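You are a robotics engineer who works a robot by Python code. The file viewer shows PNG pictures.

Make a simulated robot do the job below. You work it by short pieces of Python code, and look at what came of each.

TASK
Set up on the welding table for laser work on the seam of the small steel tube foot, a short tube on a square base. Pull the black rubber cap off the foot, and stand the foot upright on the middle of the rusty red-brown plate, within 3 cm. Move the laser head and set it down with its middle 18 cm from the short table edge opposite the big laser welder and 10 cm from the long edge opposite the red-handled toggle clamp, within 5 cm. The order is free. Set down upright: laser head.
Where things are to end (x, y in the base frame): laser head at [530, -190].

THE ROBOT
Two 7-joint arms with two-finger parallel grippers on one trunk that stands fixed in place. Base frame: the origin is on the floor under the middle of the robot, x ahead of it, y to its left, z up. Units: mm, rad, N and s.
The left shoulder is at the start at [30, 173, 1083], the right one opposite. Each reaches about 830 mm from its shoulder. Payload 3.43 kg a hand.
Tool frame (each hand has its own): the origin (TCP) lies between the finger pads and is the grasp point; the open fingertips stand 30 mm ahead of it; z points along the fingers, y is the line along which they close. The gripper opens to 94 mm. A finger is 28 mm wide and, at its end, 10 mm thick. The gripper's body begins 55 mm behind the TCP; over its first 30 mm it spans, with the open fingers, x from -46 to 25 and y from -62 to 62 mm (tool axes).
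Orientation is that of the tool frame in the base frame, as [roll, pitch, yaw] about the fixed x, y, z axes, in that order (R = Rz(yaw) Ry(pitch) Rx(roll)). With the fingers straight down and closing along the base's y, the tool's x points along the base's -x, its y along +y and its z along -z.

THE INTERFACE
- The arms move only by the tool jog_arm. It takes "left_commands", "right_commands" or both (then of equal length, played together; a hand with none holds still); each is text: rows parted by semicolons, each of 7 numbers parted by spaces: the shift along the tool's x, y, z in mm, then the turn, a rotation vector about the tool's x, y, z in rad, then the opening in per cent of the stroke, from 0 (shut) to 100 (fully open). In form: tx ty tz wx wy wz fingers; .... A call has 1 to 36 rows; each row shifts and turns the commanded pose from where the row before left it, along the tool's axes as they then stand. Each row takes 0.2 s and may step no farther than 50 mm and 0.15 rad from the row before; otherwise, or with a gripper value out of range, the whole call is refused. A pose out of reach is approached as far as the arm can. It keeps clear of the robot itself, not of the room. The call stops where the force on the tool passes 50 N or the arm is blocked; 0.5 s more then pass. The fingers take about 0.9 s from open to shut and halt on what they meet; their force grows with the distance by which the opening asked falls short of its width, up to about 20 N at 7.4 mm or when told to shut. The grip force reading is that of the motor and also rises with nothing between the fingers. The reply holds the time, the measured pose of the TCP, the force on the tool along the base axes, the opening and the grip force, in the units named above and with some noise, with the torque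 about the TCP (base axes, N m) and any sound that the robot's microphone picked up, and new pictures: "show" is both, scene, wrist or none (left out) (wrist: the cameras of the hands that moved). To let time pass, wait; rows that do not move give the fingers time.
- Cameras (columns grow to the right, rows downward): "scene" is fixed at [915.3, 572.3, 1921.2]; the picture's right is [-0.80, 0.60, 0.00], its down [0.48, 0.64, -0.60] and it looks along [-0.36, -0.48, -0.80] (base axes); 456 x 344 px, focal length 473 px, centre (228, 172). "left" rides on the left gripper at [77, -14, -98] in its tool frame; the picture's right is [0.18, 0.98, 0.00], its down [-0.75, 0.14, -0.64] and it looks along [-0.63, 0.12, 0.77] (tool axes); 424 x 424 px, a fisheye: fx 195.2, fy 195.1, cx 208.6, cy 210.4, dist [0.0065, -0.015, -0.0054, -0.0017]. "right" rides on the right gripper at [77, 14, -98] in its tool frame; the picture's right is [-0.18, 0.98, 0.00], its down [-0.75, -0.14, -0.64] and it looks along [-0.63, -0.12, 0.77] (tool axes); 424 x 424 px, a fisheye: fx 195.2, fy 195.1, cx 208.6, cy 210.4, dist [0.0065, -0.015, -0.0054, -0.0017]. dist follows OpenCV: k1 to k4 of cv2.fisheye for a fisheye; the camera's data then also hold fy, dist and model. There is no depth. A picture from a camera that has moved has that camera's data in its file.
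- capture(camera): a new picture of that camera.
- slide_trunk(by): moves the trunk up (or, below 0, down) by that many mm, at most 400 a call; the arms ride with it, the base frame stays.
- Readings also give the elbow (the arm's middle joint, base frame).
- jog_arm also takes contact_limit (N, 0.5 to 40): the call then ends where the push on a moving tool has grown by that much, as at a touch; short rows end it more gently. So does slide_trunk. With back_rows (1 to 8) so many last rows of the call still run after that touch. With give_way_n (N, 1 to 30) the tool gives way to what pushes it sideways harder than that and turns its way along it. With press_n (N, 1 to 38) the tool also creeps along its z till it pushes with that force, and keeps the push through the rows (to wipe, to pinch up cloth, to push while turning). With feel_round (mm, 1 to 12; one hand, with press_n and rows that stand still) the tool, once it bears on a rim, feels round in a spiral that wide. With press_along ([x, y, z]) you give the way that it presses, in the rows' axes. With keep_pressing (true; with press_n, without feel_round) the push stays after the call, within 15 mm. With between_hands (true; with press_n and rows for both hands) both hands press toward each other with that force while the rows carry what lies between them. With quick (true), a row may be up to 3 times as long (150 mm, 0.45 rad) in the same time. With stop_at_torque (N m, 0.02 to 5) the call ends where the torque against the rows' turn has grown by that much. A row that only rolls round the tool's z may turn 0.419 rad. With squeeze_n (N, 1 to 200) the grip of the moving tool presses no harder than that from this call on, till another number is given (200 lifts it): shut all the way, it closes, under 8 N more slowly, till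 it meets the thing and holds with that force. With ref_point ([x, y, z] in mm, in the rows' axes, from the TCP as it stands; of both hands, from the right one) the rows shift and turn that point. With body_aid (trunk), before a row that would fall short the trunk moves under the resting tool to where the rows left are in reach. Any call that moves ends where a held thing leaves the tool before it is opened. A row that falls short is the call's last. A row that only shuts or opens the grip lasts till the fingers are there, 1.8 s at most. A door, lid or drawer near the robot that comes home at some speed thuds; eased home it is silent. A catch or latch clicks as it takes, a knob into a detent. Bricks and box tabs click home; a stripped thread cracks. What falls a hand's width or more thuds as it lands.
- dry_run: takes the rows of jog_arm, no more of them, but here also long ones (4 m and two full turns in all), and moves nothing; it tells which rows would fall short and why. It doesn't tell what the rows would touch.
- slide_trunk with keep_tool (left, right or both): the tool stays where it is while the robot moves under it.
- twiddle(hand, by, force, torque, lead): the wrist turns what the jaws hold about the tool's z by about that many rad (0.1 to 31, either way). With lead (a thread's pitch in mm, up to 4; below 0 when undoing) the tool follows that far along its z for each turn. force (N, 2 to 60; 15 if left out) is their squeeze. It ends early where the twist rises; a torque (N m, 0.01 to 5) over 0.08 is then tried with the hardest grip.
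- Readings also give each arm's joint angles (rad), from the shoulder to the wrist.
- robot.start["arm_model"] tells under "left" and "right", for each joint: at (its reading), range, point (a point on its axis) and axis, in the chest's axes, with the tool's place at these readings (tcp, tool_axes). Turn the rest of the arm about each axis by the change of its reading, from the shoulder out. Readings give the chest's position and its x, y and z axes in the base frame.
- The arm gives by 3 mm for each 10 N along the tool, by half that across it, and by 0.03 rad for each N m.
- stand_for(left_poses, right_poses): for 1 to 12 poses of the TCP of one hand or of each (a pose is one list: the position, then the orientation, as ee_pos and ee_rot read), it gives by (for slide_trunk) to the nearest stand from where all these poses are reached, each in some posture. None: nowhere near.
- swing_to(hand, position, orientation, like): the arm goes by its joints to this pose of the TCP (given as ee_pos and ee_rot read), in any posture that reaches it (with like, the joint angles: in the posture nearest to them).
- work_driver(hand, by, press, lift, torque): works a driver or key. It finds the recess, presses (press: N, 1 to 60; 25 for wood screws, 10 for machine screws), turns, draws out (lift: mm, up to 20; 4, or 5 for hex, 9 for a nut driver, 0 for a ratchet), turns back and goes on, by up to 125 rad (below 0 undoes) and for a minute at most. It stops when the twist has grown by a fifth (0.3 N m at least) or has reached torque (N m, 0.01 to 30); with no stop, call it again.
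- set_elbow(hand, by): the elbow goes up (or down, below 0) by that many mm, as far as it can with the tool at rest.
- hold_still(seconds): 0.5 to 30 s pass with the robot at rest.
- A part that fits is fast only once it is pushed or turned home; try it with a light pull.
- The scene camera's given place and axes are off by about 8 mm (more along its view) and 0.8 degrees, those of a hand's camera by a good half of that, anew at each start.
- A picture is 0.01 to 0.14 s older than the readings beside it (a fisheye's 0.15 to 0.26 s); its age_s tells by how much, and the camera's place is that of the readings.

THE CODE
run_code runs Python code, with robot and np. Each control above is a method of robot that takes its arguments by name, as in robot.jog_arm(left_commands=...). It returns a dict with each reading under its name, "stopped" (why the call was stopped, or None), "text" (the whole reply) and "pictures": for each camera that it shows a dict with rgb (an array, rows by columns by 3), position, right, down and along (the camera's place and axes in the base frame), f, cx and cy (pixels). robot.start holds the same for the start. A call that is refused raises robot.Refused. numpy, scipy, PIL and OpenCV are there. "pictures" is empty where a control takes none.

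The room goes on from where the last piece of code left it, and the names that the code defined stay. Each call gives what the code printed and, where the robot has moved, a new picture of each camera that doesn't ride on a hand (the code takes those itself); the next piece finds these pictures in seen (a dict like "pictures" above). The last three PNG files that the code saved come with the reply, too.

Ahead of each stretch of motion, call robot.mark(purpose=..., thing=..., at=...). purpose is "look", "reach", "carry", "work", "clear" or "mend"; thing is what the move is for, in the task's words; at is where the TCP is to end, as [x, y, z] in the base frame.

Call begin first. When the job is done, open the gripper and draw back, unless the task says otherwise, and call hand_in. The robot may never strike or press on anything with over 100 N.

Request:
begin()

```text
The code runs in /workdir/runs/start0.
time_s: 0.0
left_ee_pos: [412.6, 120.2, 1058.7]
left_ee_rot: [3.141, 0.0, 3.141]
left_wrist_force: [-0.1, 0.1, -0.2]
left_moment: [0.0, -0.01, -0.02]
left_width: 93.8
left_grip_force: 0.1
left_joint angles: [-0.305, 0.319, -0.026, 1.869, -0.372, 1.084, 0.478]
left_elbow: [158.5, 237.2, 1372.1]
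right_ee_pos: [388.1, -185.9, 1091.6]
right_ee_rot: [3.141, -0.001, 3.141]
right_wrist_force: [-0.3, 0.4, 0.5]
right_moment: [0.02, 0.0, -0.01]
right_width: 94.0
right_grip_force: 0.0
right_joint angles: [-0.063, 0.152, 0.12, 1.913, -0.394, 1.173, 0.353]
right_elbow: [113.1, -271.7, 1384.1]
trunk travel left (down, up): [-200.0, 210.0]
chest position: [-0.0, 0.6, 1083.9]
chest axes: [[1.0, 0.0, 0.0], [0.0, 1.0, 0.0], [0.0, 0.0, 1.0]]
at 0 s; pictures: scene
```

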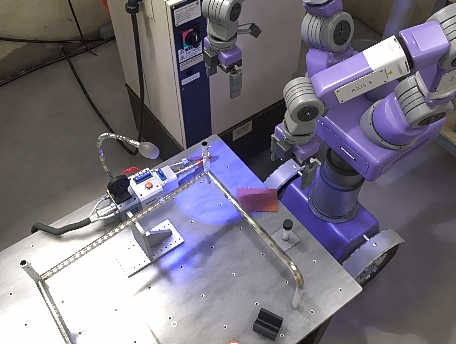

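```python
from PIL import Image
import cv2
print(robot.start.keys())
s=robot.start['pictures']['scene']
print({k:v for k,v in s.items() if k!='rgb'})
def save(rgb,name,k=3,box=None):
    im=Image.fromarray(np.asarray(rgb).astype(np.uint8))
    if box: im=im.crop(box)
    im=im.resize((int(im.width*k),int(im.height*k)),Image.LANCZOS); im.save(name)
save(s['rgb'],'scene.png',3)
L=robot.capture(camera='left'); R=robot.capture(camera='right')
print(L.keys())
l0=L['pictures']['left']; r0=R['pictures']['right']
print({k:v for k,v in l0.items() if k!='rgb'})
print({k:v for k,v in r0.items() if k!='rgb'})
save(l0['rgb'],'l.png',2.5); save(r0['rgb'],'r.png',2.5)
print(robot.start['arm_model'])
```

```text
dict_keys(['stopped', 'text', 'time_s', 'left_ee_pos', 'left_ee_rot', 'left_wrist_force', 'left_moment', 'left_width', 'left_grip_force', 'left_joint angles', 'left_elbow', 'right_ee_pos', 'right_ee_rot', 'right_wrist_force', 'right_moment', 'right_width', 'right_grip_force', 'right_joint angles', 'right_elbow', 'trunk travel left (down, up)', 'chest position', 'chest axes', 'pictures', 'arm_model'])
{'position': array([ 915.3,  572.3, 1921.2]), 'right': array([-0.8001,  0.5999,  0.    ]), 'down': array([ 0.4793,  0.6392, -0.6015]), 'along': array([-0.3608, -0.4812, -0.7989]), 'f': 472.6, 'cx': 228.0, 'cy': 172.0, 'age_s': 0.116}
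dict_keys(['stopped', 'text', 'taken', 'pictures'])
{'position': array([ 335.8,  105.5, 1157.3]), 'right': array([-0.1852,  0.9827,  0.001 ]), 'down': array([0.7531, 0.1412, 0.6426]), 'along': array([ 0.6313,  0.1198, -0.7662]), 'f': 195.2, 'cx': 208.6, 'cy': 210.4, 'fy': 195.1, 'dist': array([ 0.0065, -0.015 , -0.0054, -0.0017]), 'model': 'fisheye', 'age_s': 0.221}
{'position': array([ 310.9, -169.1, 1188. ]), 'right': array([1.837e-01, 9.830e-01, 7.000e-04]), 'down': array([ 0.7537, -0.1414,  0.6418]), 'along': array([ 0.6311, -0.1175, -0.7668]), 'f': 195.2, 'cx': 208.6, 'cy': 210.4, 'fy': 195.1, 'dist': array([ 0.0065, -0.015 , -0.0054, -0.0017]), 'model': 'fisheye', 'age_s': 0.257}
{'left': {'at': [-0.30596, 0.31922, -0.02653, 1.86837, -0.37245, 1.08437, 0.4777], 'range': [[-2.25147, 2.25147], [-1.46608, 2.05949], [-2.56563, 2.56563], [0.03491, 2.56563], [-2.86234, 2.86234], [-2.00713, 2.00713], [-3.00197, 3.00197]], 'point': [[30.0, 119.2, -148.5], [30.0, 173.4, 0.0], [58.9, 196.3, 89.4], [158.9, 237.3, 290.7], [253.3, 203.0, 275.4], [412.2, 120.8, 180.8], [412.2, 120.8, 110.8]], 'axis': [[0.0, 0.3429, 0.9394], [0.3012, 0.8958, -0.327], [-0.2992, -0.2368, -0.9243], [0.277, 0.9054, -0.3216], [-0.7852, 0.4062, 0.4674], [0.4596, 0.8881, 0.0001], [-0.0001, -0.0001, 1.0]], 'slides': [False, False, False, False, False, False, False], 'tcp': [412.2, 120.8, -24.2], 'tool_axes': [[-1.0, -0.0001, -0.0001], [-0.0001, 1.0, 0.0001], [0.0001, 0.0001, -1.0]]}, 'right': {'at': [-0.06213, 0.15219, 0.11973, 1.91288, -0.39427, 1.17286, 0.35308], 'range': [[-2.25147, 2.25147], [-1.46608, 2.05949], [-2.56563, 2.56563], [0.03491, 2.56563], [-2.86234, 2.86234], [-2.00713, 2.00713], [-3.00197, 3.00197]], 'point': [[30.0, -119.2, -148.5], [30.0, -173.4, 0.0], [44.6, -205.4, 90.1], [113.3, -272.0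, 297.6], [212.3, -250.1, 290.9], [387.3, -185.6, 212.5], [387.3, -185.6, 142.5]], 'axis': [[0.0, 0.3429, -0.9394], [-0.0621, 0.9376, 0.3422], [0.1513, -0.3301, 0.9318], [-0.1795, 0.9177, 0.3543], [0.865, 0.3188, -0.3875], [-0.3457, 0.9383, 0.0002], [0.0, 0.0002, -1.0]], 'slides': [False, False, False, False, False, False, False], 'tcp': [387.3, -185.5, 7.5], 'tool_axes': [[-1.0, 0.0, 0.0], [0.0, 1.0, 0.0002], [0.0, 0.0002, -1.0]]}}
at 0 s; pictures: scene.png, l.png, r.png
```

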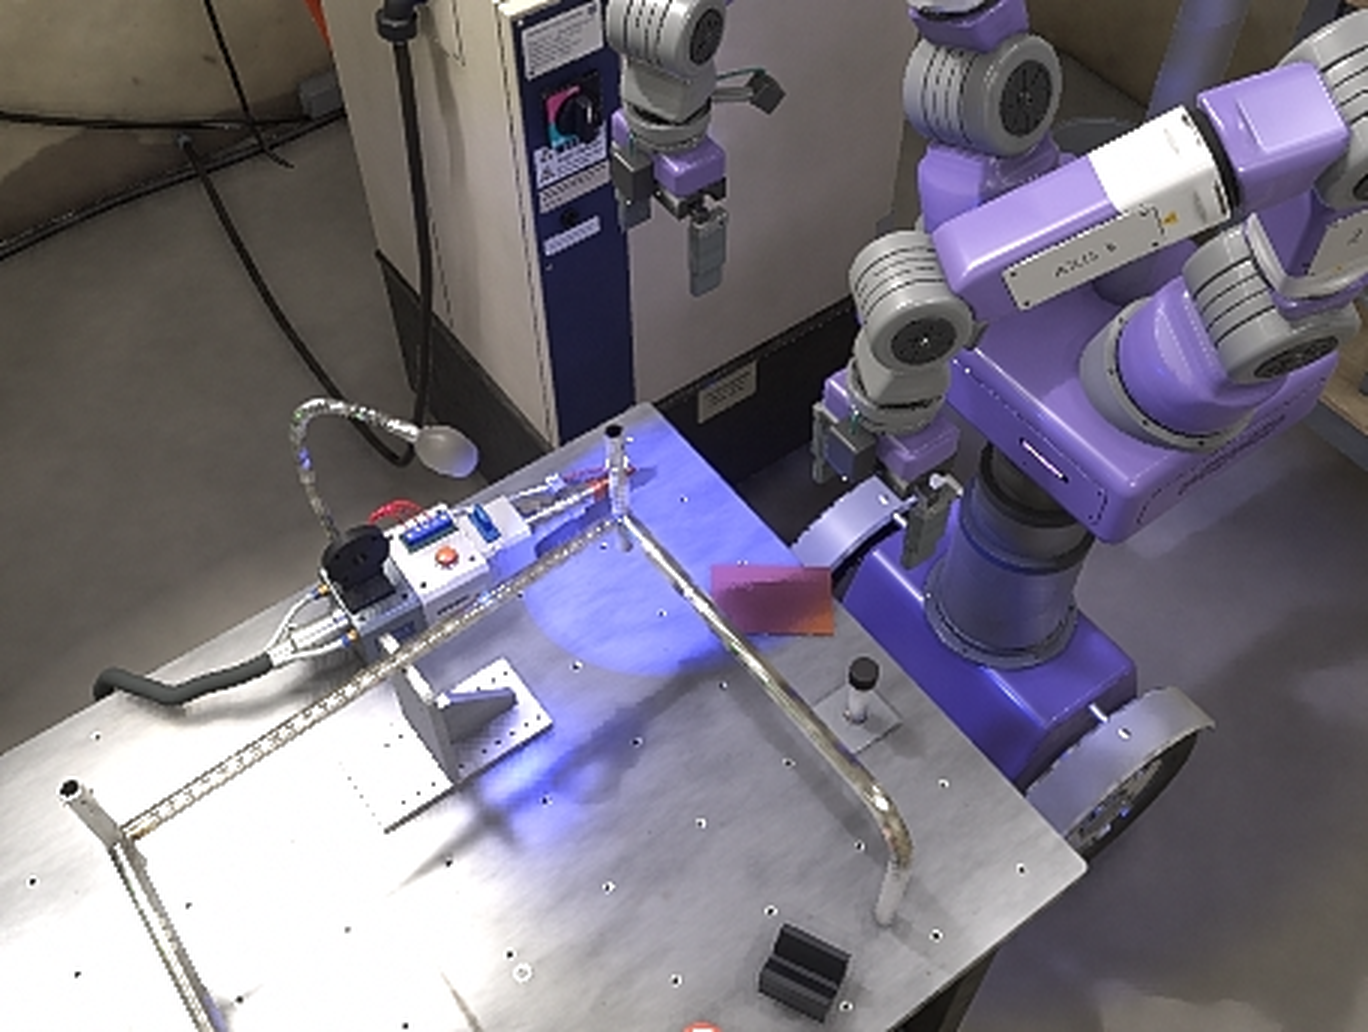

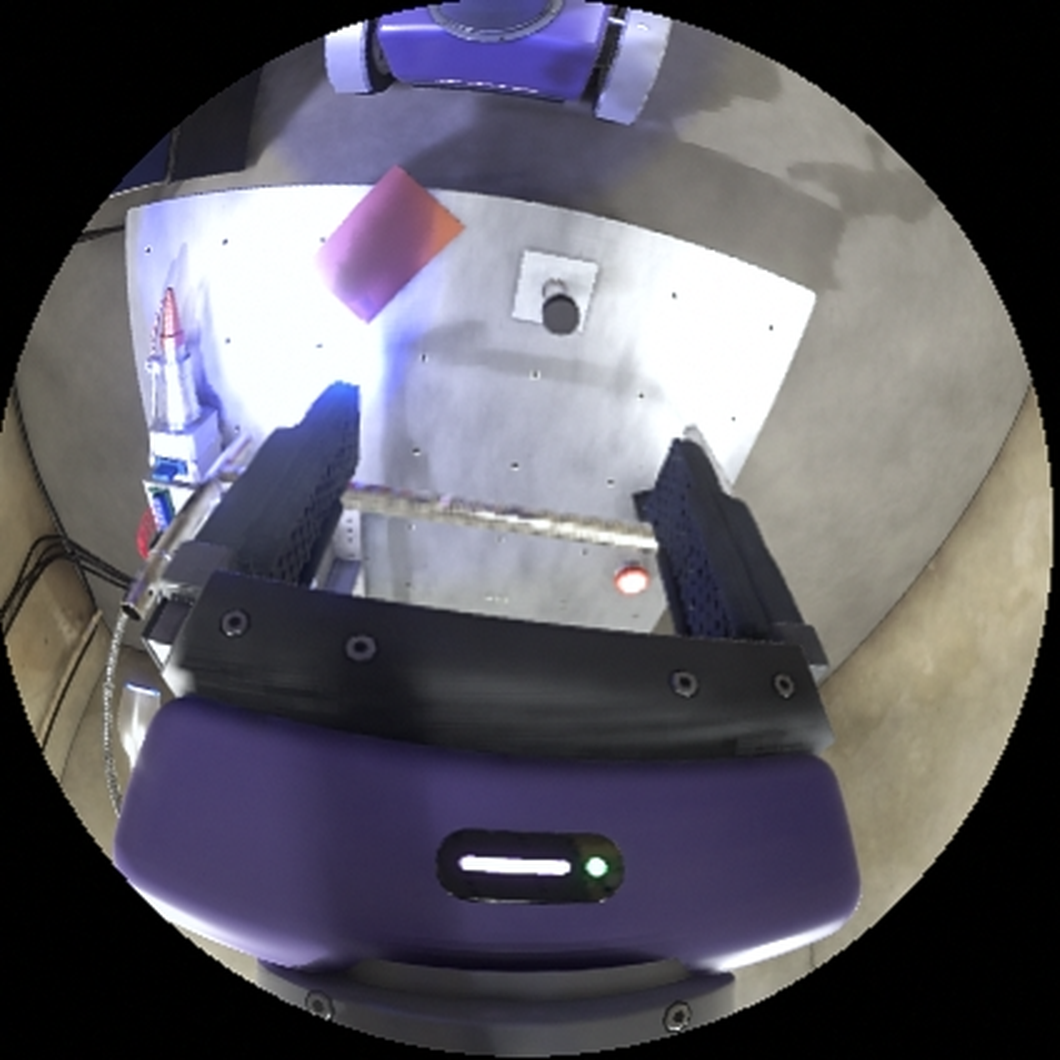

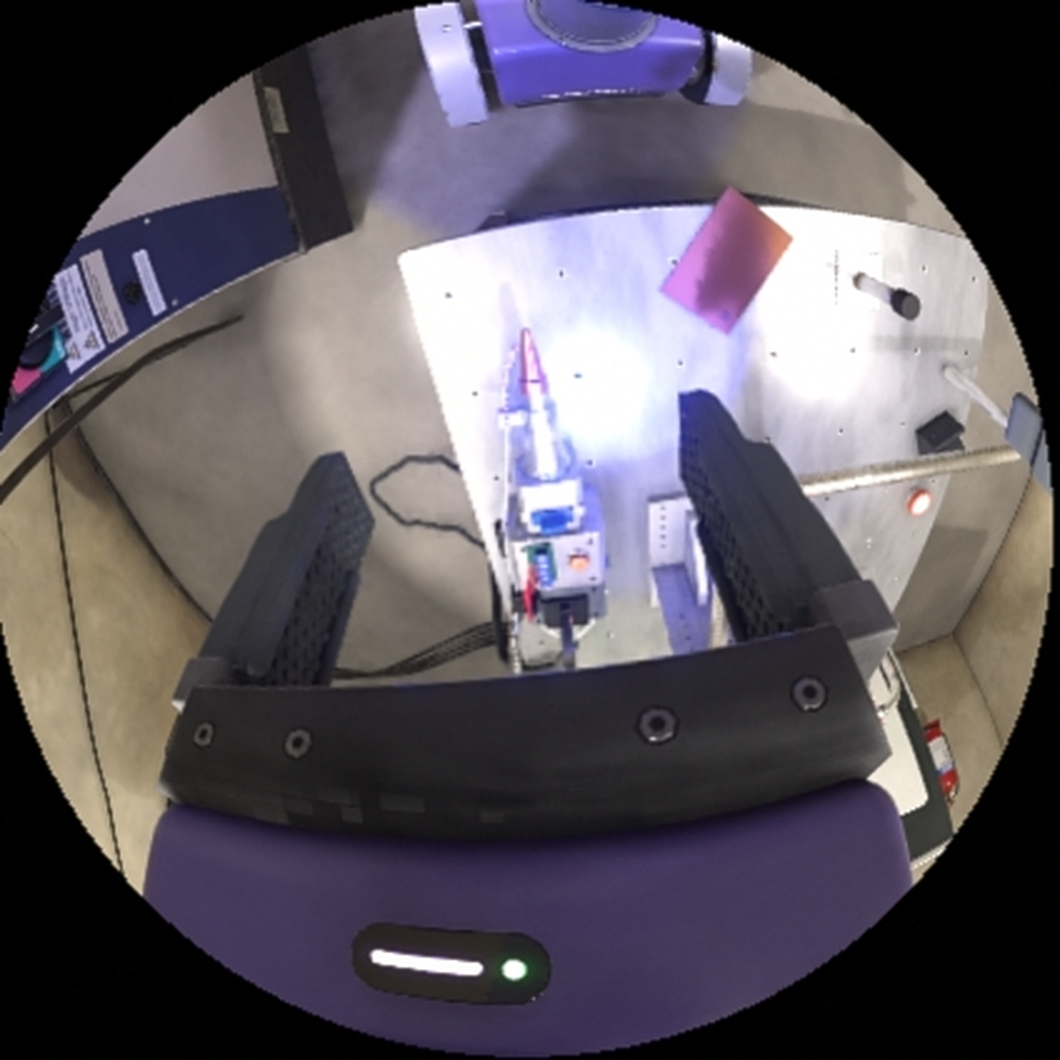

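```python
def ray(c,u,v):
    if c.get('model')=='fisheye':
        K=np.array([[c['f'],0,c['cx']],[0,c['fy'],c['cy']],[0,0,1.]])
        xd=(u-c['cx'])/c['f']; yd=(v-c['cy'])/c['fy']; rd=np.hypot(xd,yd)
        k=c['dist']; th=rd
        for i in range(30):
            f=th*(1+k[0]*th**2+k[1]*th**4+k[2]*th**6+k[3]*th**8)-rd
            df=1+3*k[0]*th**2+5*k[1]*th**4+7*k[2]*th**6+9*k[3]*th**8
            th-=f/df
        d=np.array([xd/max(rd,1e-9)*np.sin(th),yd/max(rd,1e-9)*np.sin(th),np.cos(th)])
    else:
        d=np.array([(u-c['cx'])/c['f'],(v-c['cy'])/c['f'],1.]); d/=np.linalg.norm(d)
    return np.array(c['position'],float), d[0]*np.array(c['right'])+d[1]*np.array(c['down'])+d[2]*np.array(c['along'])
def proj(c,P):
    q=np.array(P,float)-c['position']; x,y,z=q@c['right'],q@c['down'],q@c['along']
    if c.get('model')=='fisheye':
        r=np.hypot(x,y); th=np.arctan2(r,z); k=c['dist']
        rd=th*(1+k[0]*th**2+k[1]*th**4+k[2]*th**6+k[3]*th**8)
        return np.array([c['cx']+c['f']*rd*x/r,c['cy']+c['fy']*rd*y/r])
    return np.array([c['cx']+c['f']*x/z,c['cy']+c['f']*y/z])
def onz(c,u,v,z):
    o,d=ray(c,u,v); return o+d*(z-o[2])/d[2]
def tri(*obs):
    A=np.zeros((3,3));b=np.zeros(3);rs=[]
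    for c,u,v in obs:
        o,d=ray(c,u,v); M=np.eye(3)-np.outer(d,d); A+=M; b+=M@o; rs.append((o,M))
    P=np.linalg.solve(A,b)
    return P.round(1),[round(float(np.linalg.norm(M@(P-o))),1) for o,M in rs]
def e(u,v,k,ox=0,oy=0): return ((u+.5)/k-.5+ox,(v+.5)/k-.5+oy)
S=lambda u,v:(s,*e(u,v,3)); Lc=lambda u,v:(l0,*e(u,v,2.5)); Rc=lambda u,v:(r0,*e(u,v,2.5))
print('plate near corner',tri(S(831,568),Lc(397,166),Rc(730,187)))
print('plate left corner',tri(S(833,633),Lc(465,228),Rc(793,237)))
print('plate right corner',tri(S(712,566),Lc(316,262),Rc(662,290)))
print('table corner R',tri(S(648,402),Lc(128,210),Rc(398,258)))
print('table corner L',tri(S(1087,868),Lc(816,295)))
print('cap',tri(S(864,669),Lc(561,314),Rc(908,304)))
print('nozzle tip',tri(S(632,470),Lc(170,288),Rc(526,329)))
print('button',tri(S(447,553),Rc(579,560)))
save(s['rgb'],'a.png',7,(80,110,240,290))
save(r0['rgb'],'b.png',6,(170,100,310,290))
save(l0['rgb'],'c.png',6,(30,80,130,290))
```

```text
plate near corner (array([323.9,  10.5, 766.4]), [8.8, 6.4, 4.5])
plate left corner (array([370.1,  70.2, 766.8]), [7.1, 5.4, 3.7])
plate right corner (array([413.7, -58.3, 762.6]), [6.0, 7.1, 7.2])
table corner R (array([ 343.3, -272.4,  768.4]), [9.8, 9.0, 10.0])
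table corner L (array([344.7, 381.8, 756.7]), [5.9, 5.9])
cap (array([409.1, 148.6, 846.3]), [6.4, 4.8, 1.9])
nozzle tip (array([ 423.2, -181.8,  803. ]), [5.5, 5.5, 5.7])
button (array([ 635. , -172.6,  853.1]), [2.6, 2.6])
at 0 s; pictures: a.png, b.png, c.png
```

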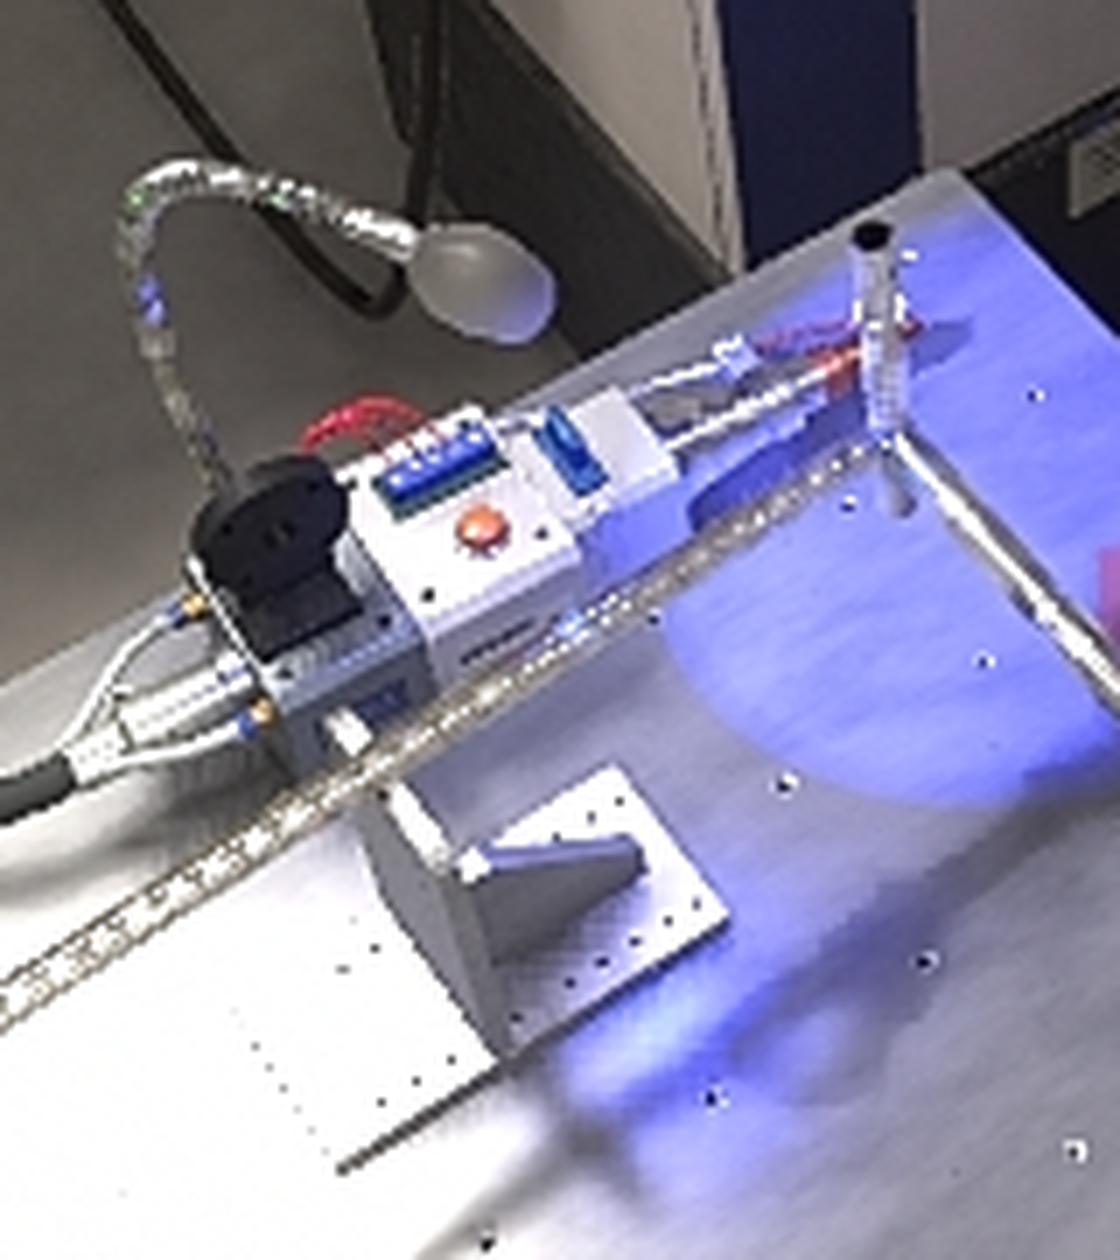

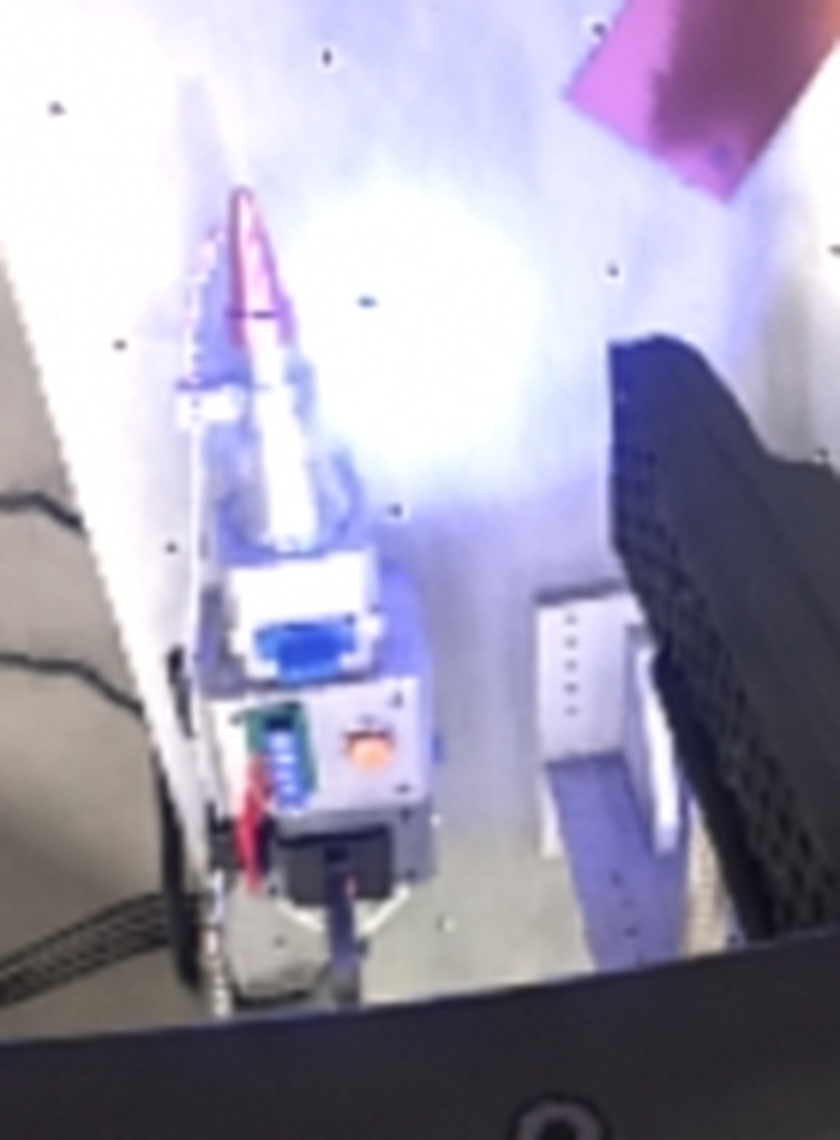

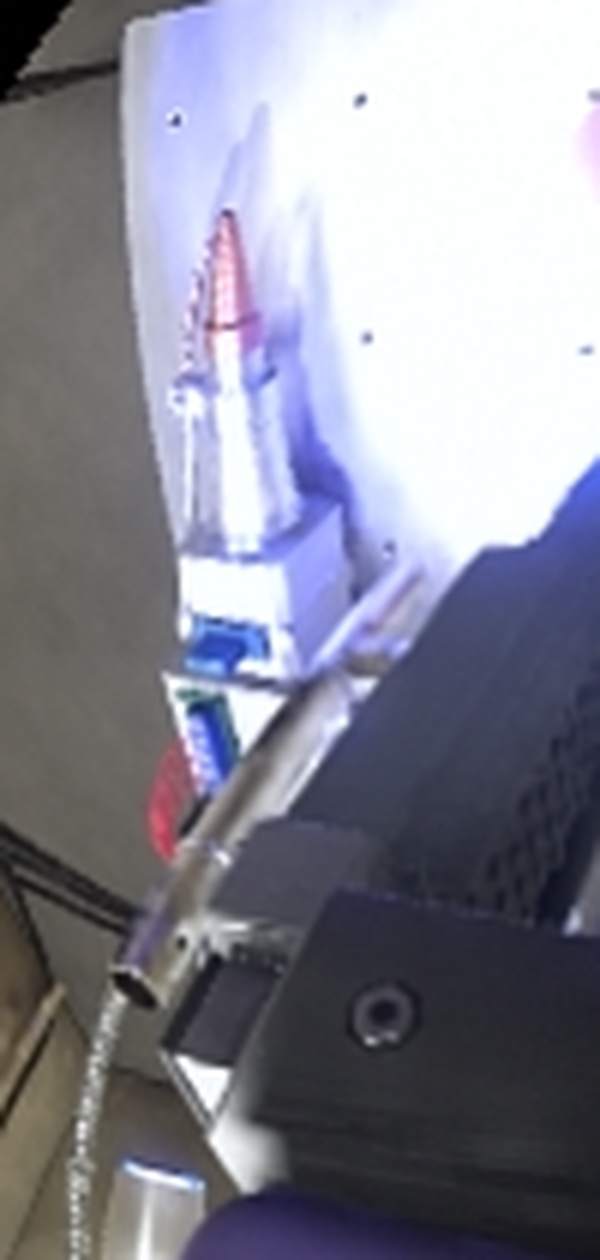

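```python
def avg(cam,n=8):
    ps=[robot.capture(camera=cam)['pictures'][cam] for i in range(n)]
    c=dict(ps[0]); c['rgb']=np.mean([p['rgb'].astype(float) for p in ps],0).clip(0,255)
    for k in ['position','right','down','along']: c[k]=np.mean([p[k] for p in ps],0)
    return c
s0=avg('scene',10); l0=avg('left',10); r0=avg('right',10)
def save(rgb,name,k=3,box=None,g=1.0,grid=0):
    a=np.asarray(rgb).astype(float)
    a=255*(a/255)**g
    im=Image.fromarray(a.astype(np.uint8))
    if box: im=im.crop(box)
    im=im.resize((int(im.width*k),int(im.height*k)),Image.BICUBIC); im.save(name)
save(s0['rgb'],'a.png',7,(20,120,220,270))
save(r0['rgb'],'b.png',8,(170,120,310,280),g=1.6)
save(s0['rgb'],'c.png',7,(190,130,370,344))
```

```text
at 0 s; pictures: a.png, b.png, c.png
```

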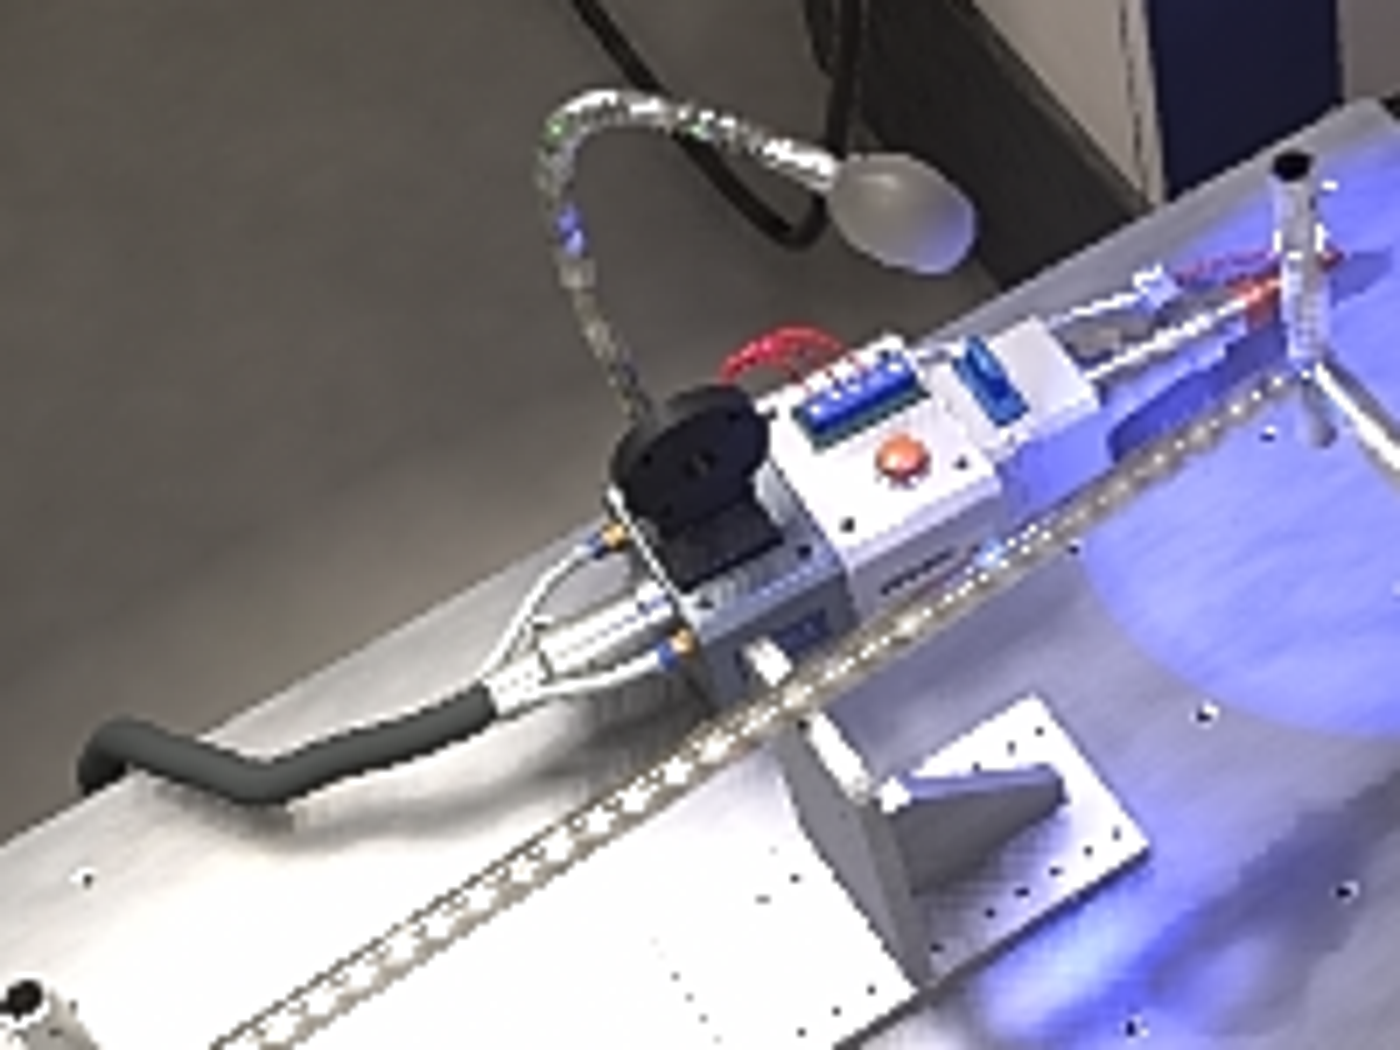

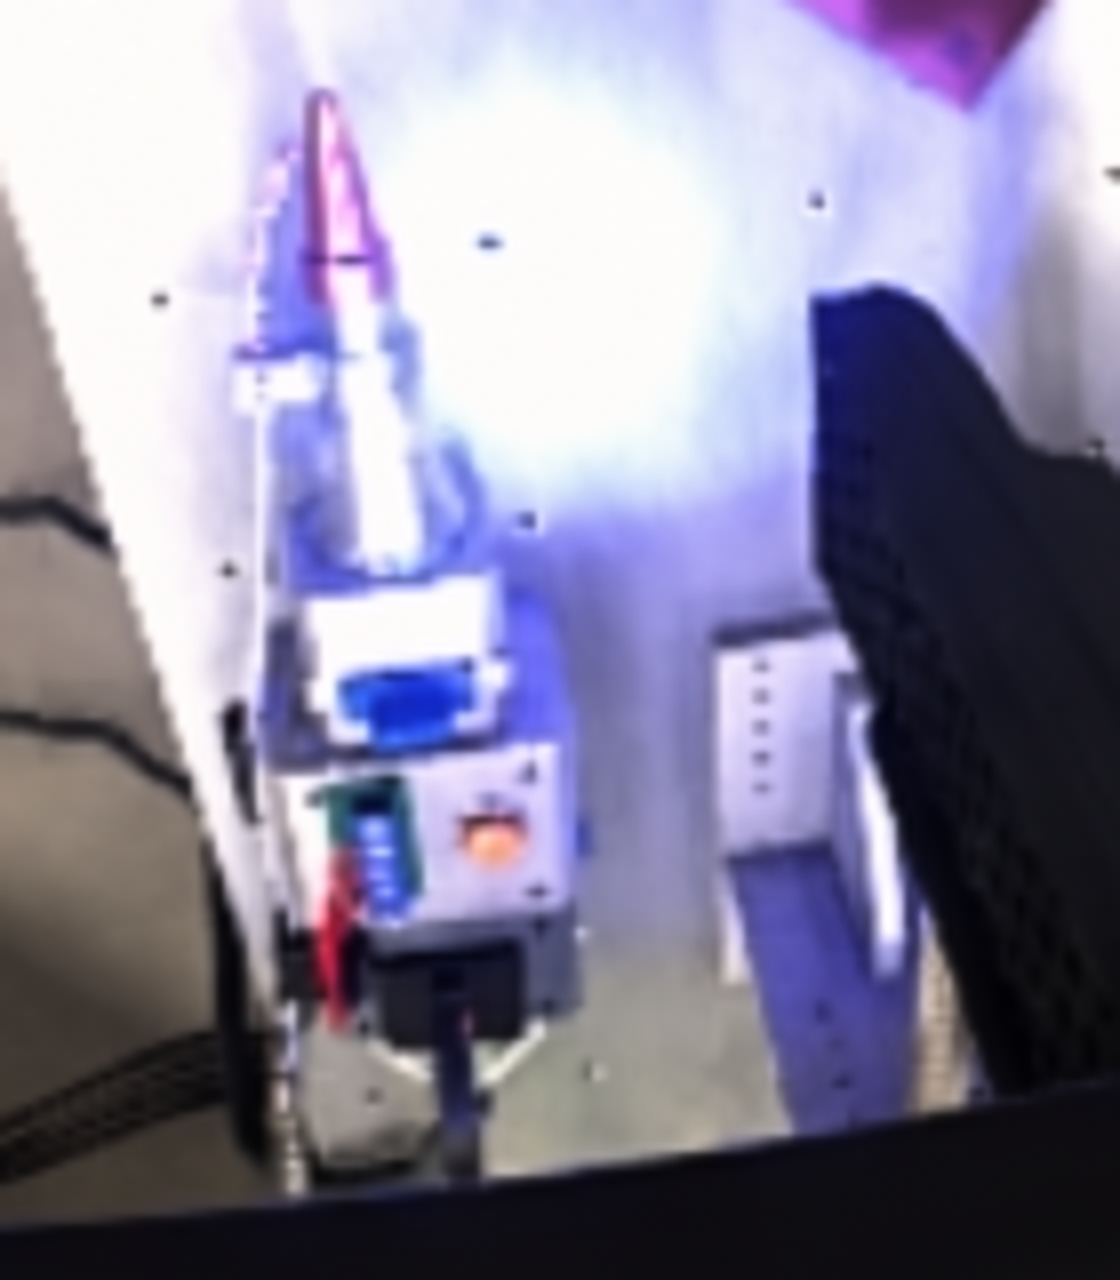

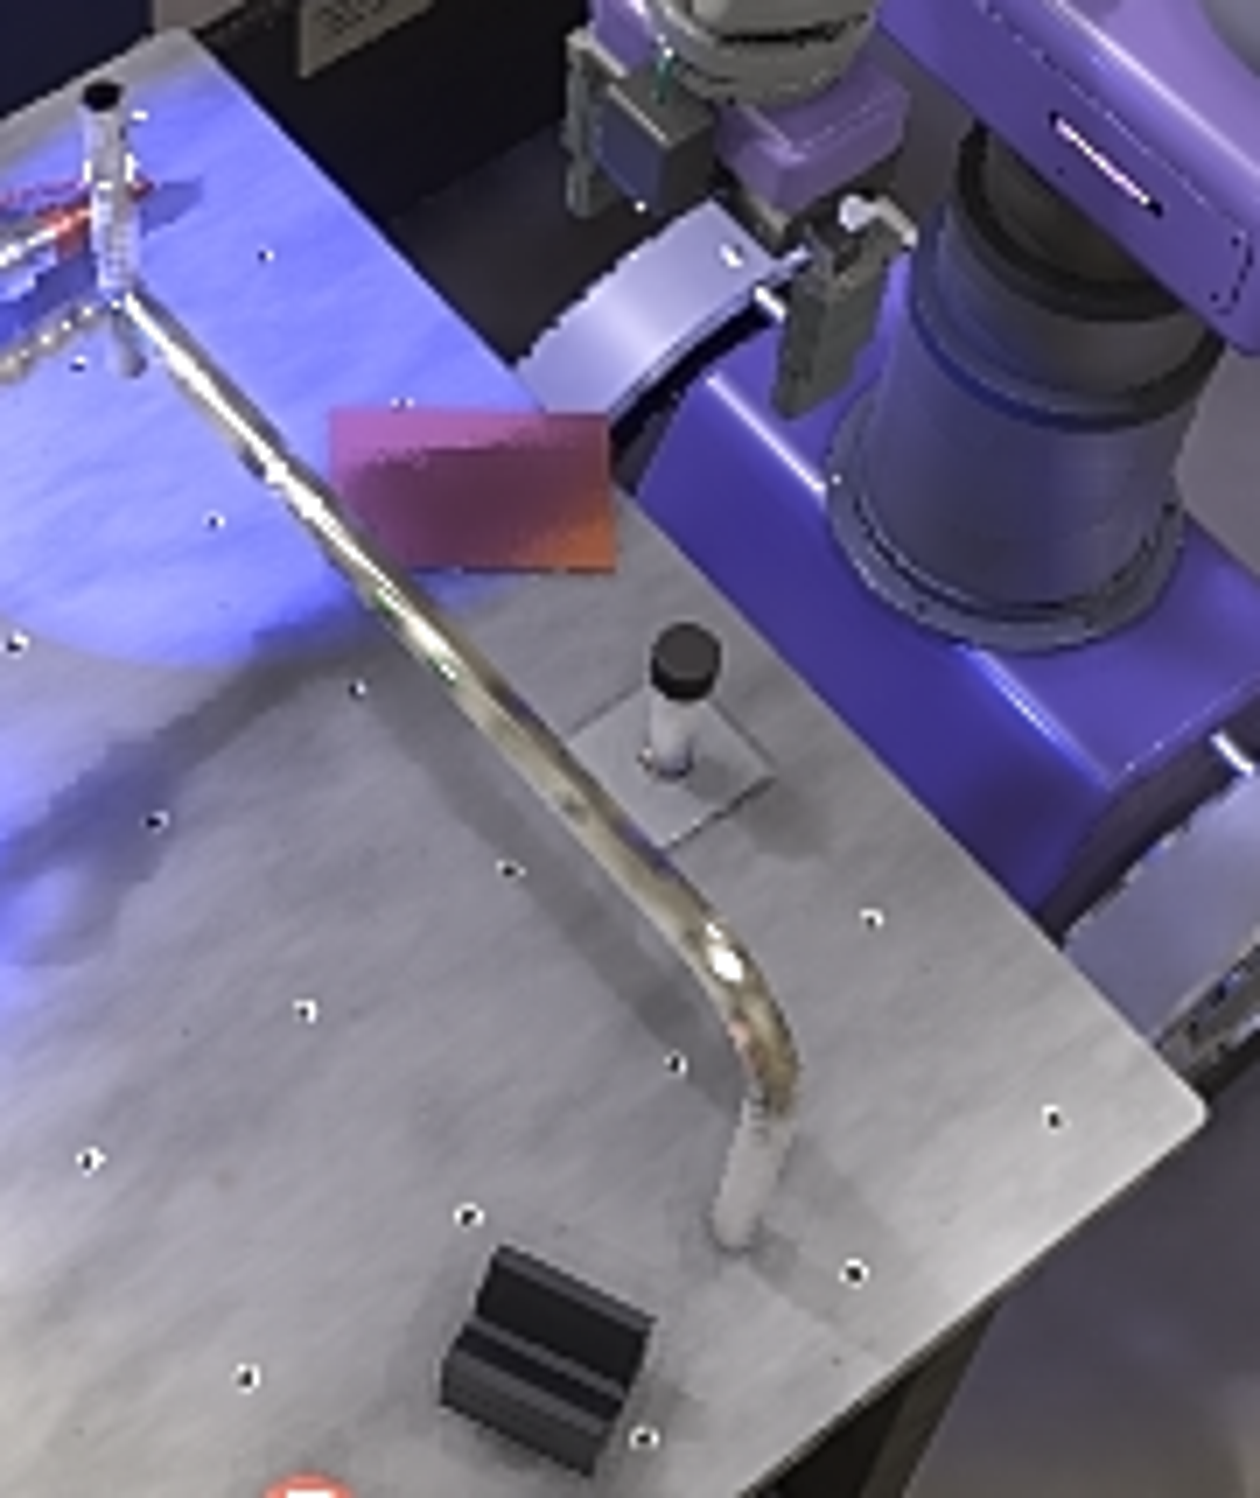

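```python
Sc=lambda u,v:(s0,*e(u,v,7,190,130))
hs=[(138,115),(265,255),(403,403),(80,363),(213,521),(358,688),(508,870),(675,1063),(853,1272),(870,917),(1052,1117),(15,643),(155,820),(303,1010),(468,1215),(643,1437),(90,1160),(245,1377)]
for h in hs: print(h,onz(*Sc(*h),762).round(0))
hl=[(148,249),(225,241),(322,240),(228,341),(319,346),(424,358),(535,375),(641,395),(733,418),(674,295),(771,328),(416,452),(515,465),(610,482)]
for h in hl: print('L',h,onz(l0,*e(*h,2.5),762).round(0))
hr=[(448,295),(562,273),(674,262),(475,393),(578,376),(681,362),(773,354),(853,351),(917,350),(591,463),(767,440),(840,433),(926,269),(972,278),(965,351)]
for h in hr: print('R',h,onz(r0,*e(*h,2.5),762).round(0))
save(l0['rgb'],'a.png',5,(40,55,340,255),g=1.8)
save(r0['rgb'],'b.png',5,(150,60,424,260),g=1.8)
```

```text
(138, 115) [ 377. -245.  762.]
(265, 255) [ 379. -146.  762.]
(403, 403) [380. -46. 762.]
(80, 363) [ 479. -146.  762.]
(213, 521) [481. -46. 762.]
(358, 688) [481.  53. 762.]
(508, 870) [485. 152. 762.]
(675, 1063) [485. 252. 762.]
(853, 1272) [487. 350. 762.]
(870, 917) [386. 251. 762.]
(1052, 1117) [388. 351. 762.]
(15, 643) [580. -47. 762.]
(155, 820) [581.  53. 762.]
(303, 1010) [584. 151. 762.]
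(468, 1215) [584. 251. 762.]
(643, 1437) [586. 350. 762.]
(90, 1160) [682. 152. 762.]
(245, 1377) [684. 250. 762.]
L (148, 249) [ 394. -237.  762.]
L (225, 241) [ 394. -142.  762.]
L (322, 240) [395. -47. 762.]
L (228, 341) [ 491. -142.  762.]
L (319, 346) [491. -46. 762.]
L (424, 358) [492.  50. 762.]
L (535, 375) [492. 147. 762.]
L (641, 395) [491. 243. 762.]
L (733, 418) [491. 340. 762.]
L (674, 295) [395. 244. 762.]
L (771, 328) [395. 341. 762.]
L (416, 452) [589.  50. 762.]
L (515, 465) [587. 146. 762.]
L (610, 482) [588. 242. 762.]
R (448, 295) [ 392. -249.  762.]
R (562, 273) [ 392. -150.  762.]
R (674, 262) [393. -51. 762.]
R (475, 393) [ 491. -248.  762.]
R (578, 376) [ 491. -150.  762.]
R (681, 362) [490. -50. 762.]
R (773, 354) [490.  48. 762.]
R (853, 351) [490. 148. 762.]
R (917, 350) [489. 248. 762.]
R (591, 463) [ 590. -148.  762.]
R (767, 440) [590.  48. 762.]
R (840, 433) [591. 146. 762.]
R (926, 269) [390. 251. 762.]
R (972, 278) [390. 343. 762.]
R (965, 351) [487. 344. 762.]
at 0 s; pictures: a.png, b.png
```

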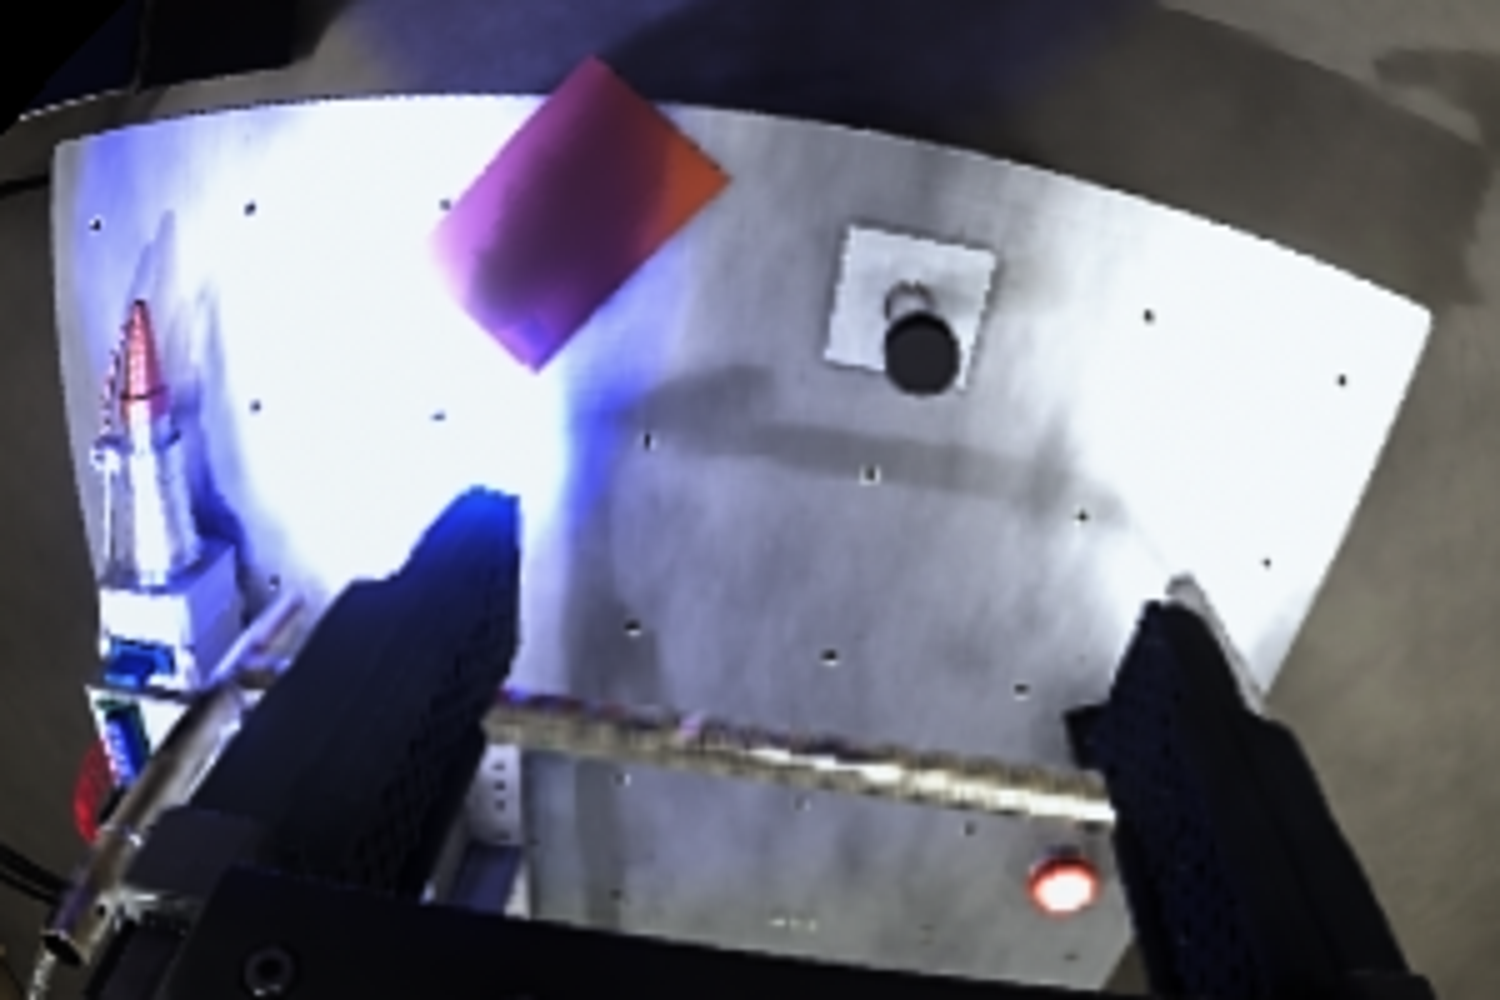

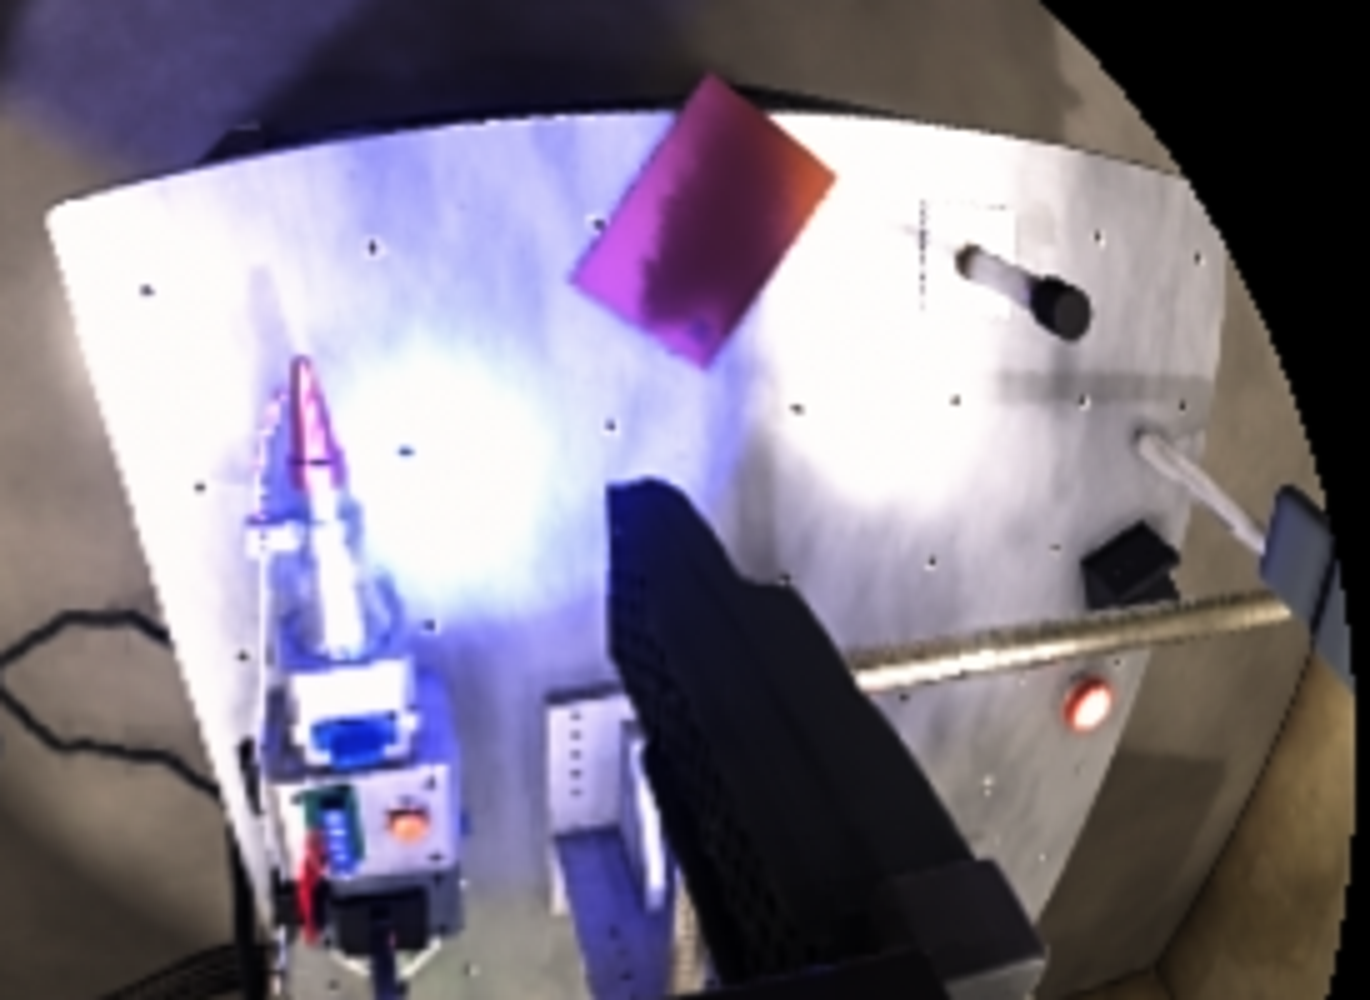

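```python
from scipy.optimize import least_squares
from scipy.spatial.transform import Rotation as Rot
def adj(c,p):
    # p: shift (3) and rotvec (3) in the camera's own axes
    A=np.array([c['right'],c['down'],c['along']]).T
    U,_,Vt=np.linalg.svd(A); A=U@Vt
    B=A@Rot.from_rotvec(p[3:]).as_matrix()
    d=dict(c); d['position']=np.array(c['position'])+A@p[:3]; d['right'],d['down'],d['along']=B.T
    return d
La=lambda u,v:e(u,v,5,40,55); Ra=lambda u,v:e(u,v,5,150,60)
hl=[(96,224),(250,208),(446,204),(255,405),(438,415),(648,439),(870,473),(1082,516),(1266,562),(1149,316),(1342,380),(633,627),(830,655),(1021,688),(274,581),(969,829)]
hr=[(146,290),(372,246),(598,223),(199,487),(406,451),(610,425),(797,409),(955,400),(1084,400),(430,625),(785,579),(931,561),(1098,236),(1198,258),(1182,405),(242,656),(1055,547)]
obs=[]
def gi(c,uv):
    P=onz(c,*uv,760); return round((P[0]-390)/100),round((P[1]+250)/100)
for h in hs: uv=e(*h,7,190,130); obs.append(('s',s0,uv,gi(s0,uv)))
for h in hl: uv=La(*h); obs.append(('l',l0,uv,gi(l0,uv)))
for h in hr: uv=Ra(*h); obs.append(('r',r0,uv,gi(r0,uv)))
for h in [(97,736),(32,881),(188,905),(77,974),(347,929),(240,999),(405,1025),(510,954),(449,862),(545,800)]:
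    uv=e(*h,3); print(onz(s0,*uv,760).round(0)); obs.append(('s',s0,uv,gi(s0,uv)))
def res(x):
    P={'s':x[0:6],'l':x[6:12],'r':x[12:18]}; x0,y0,z0,yaw=x[18:22]
    out=[]
    cache={}
    for n,c,uv,(i,j) in obs:
        if id(c) not in cache: cache[id(c)]=adj(c,P[n])
        q=Rot.from_rotvec([0,0,yaw]).apply([100*i,100*(j-3),0])+[x0,y0+300,z0]
        out+=list((proj(cache[id(c)],q)-uv)/0.35)
    out+=list(x[0:3]/[5,5,9])+list(x[3:6]/0.009)
    for o in (6,12): out+=list(x[o:o+3]/[2.7,2.7,5])+list(x[o+3:o+6]/0.005)
    return np.array(out)
x=np.zeros(22); x[18:21]=[390,-250,760]
sol=least_squares(res,x,loss='soft_l1',x_scale=[1,1,1,.001,.001,.001]*3+[1,1,1,.001]); X=sol.x
print(X.round(4)); r=res(X); print(np.abs(r[:2*len(obs)]).reshape(-1,2).max(1).round(1))
print(np.sqrt(np.diag(np.linalg.inv(sol.jac.T@sol.jac))).round(4))
CAL={'scene':X[0:6],'left':X[6:12],'right':X[12:18]}
sA,lA,rA=adj(s0,CAL['scene']),adj(l0,CAL['left']),adj(r0,CAL['right'])
```

```text
[ 974. -250.  760.]
[1075. -150.  760.]
[977. -50. 760.]
[1075.  -50.  760.]
[879.  49. 760.]
[977.  49. 760.]
[880. 148. 760.]
[780. 150. 760.]
[779.  50. 760.]
[680.  51. 760.]
[-1.813000e+00 -6.554000e+00 -3.516900e+00 -1.260000e-02 -1.150000e-02
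 -7.900000e-03  1.129500e+00  1.119000e+00 -1.347000e+00 -2.500000e-03
 -1.700000e-03 -4.900000e-03 -2.804000e-01 -1.640900e+00  9.463600e+00
 -2.800000e-03 -2.600000e-03  1.300000e-03  3.977952e+02 -2.523599e+02
  7.496485e+02  1.400000e-03]
[0.6 0.2 0.7 0.5 0.1 0.8 0.8 0.2 0.6 1.1 0.9 0.1 0.2 0.8 0.3 0.1 0.7 0.6
 0.6 0.8 0.5 0.2 0.7 0.5 0.3 0.2 0.1 1.  0.7 0.5 0.8 0.4 0.3 0.9 0.1 0.3
 1.2 0.4 0.3 0.4 0.4 0.6 0.8 0.5 0.4 0.9 0.4 0.7 0.3 0.7 1.6 0.3 0.7 0.4
 0.8 0.  0.7 0.5 0.6 0.8 0.2]
[4.1314e+00 4.7541e+00 3.0569e+00 2.5000e-03 3.0000e-03 3.5000e-03
 2.2943e+00 2.4370e+00 4.2976e+00 3.5000e-03 3.4000e-03 3.6000e-03
 2.1960e+00 2.6135e+00 4.6190e+00 4.1000e-03 3.6000e-03 3.3000e-03
 3.3711e+00 2.2436e+00 3.7282e+00 3.9000e-03]
at 0 s; pictures: none, as the robot has not moved
```

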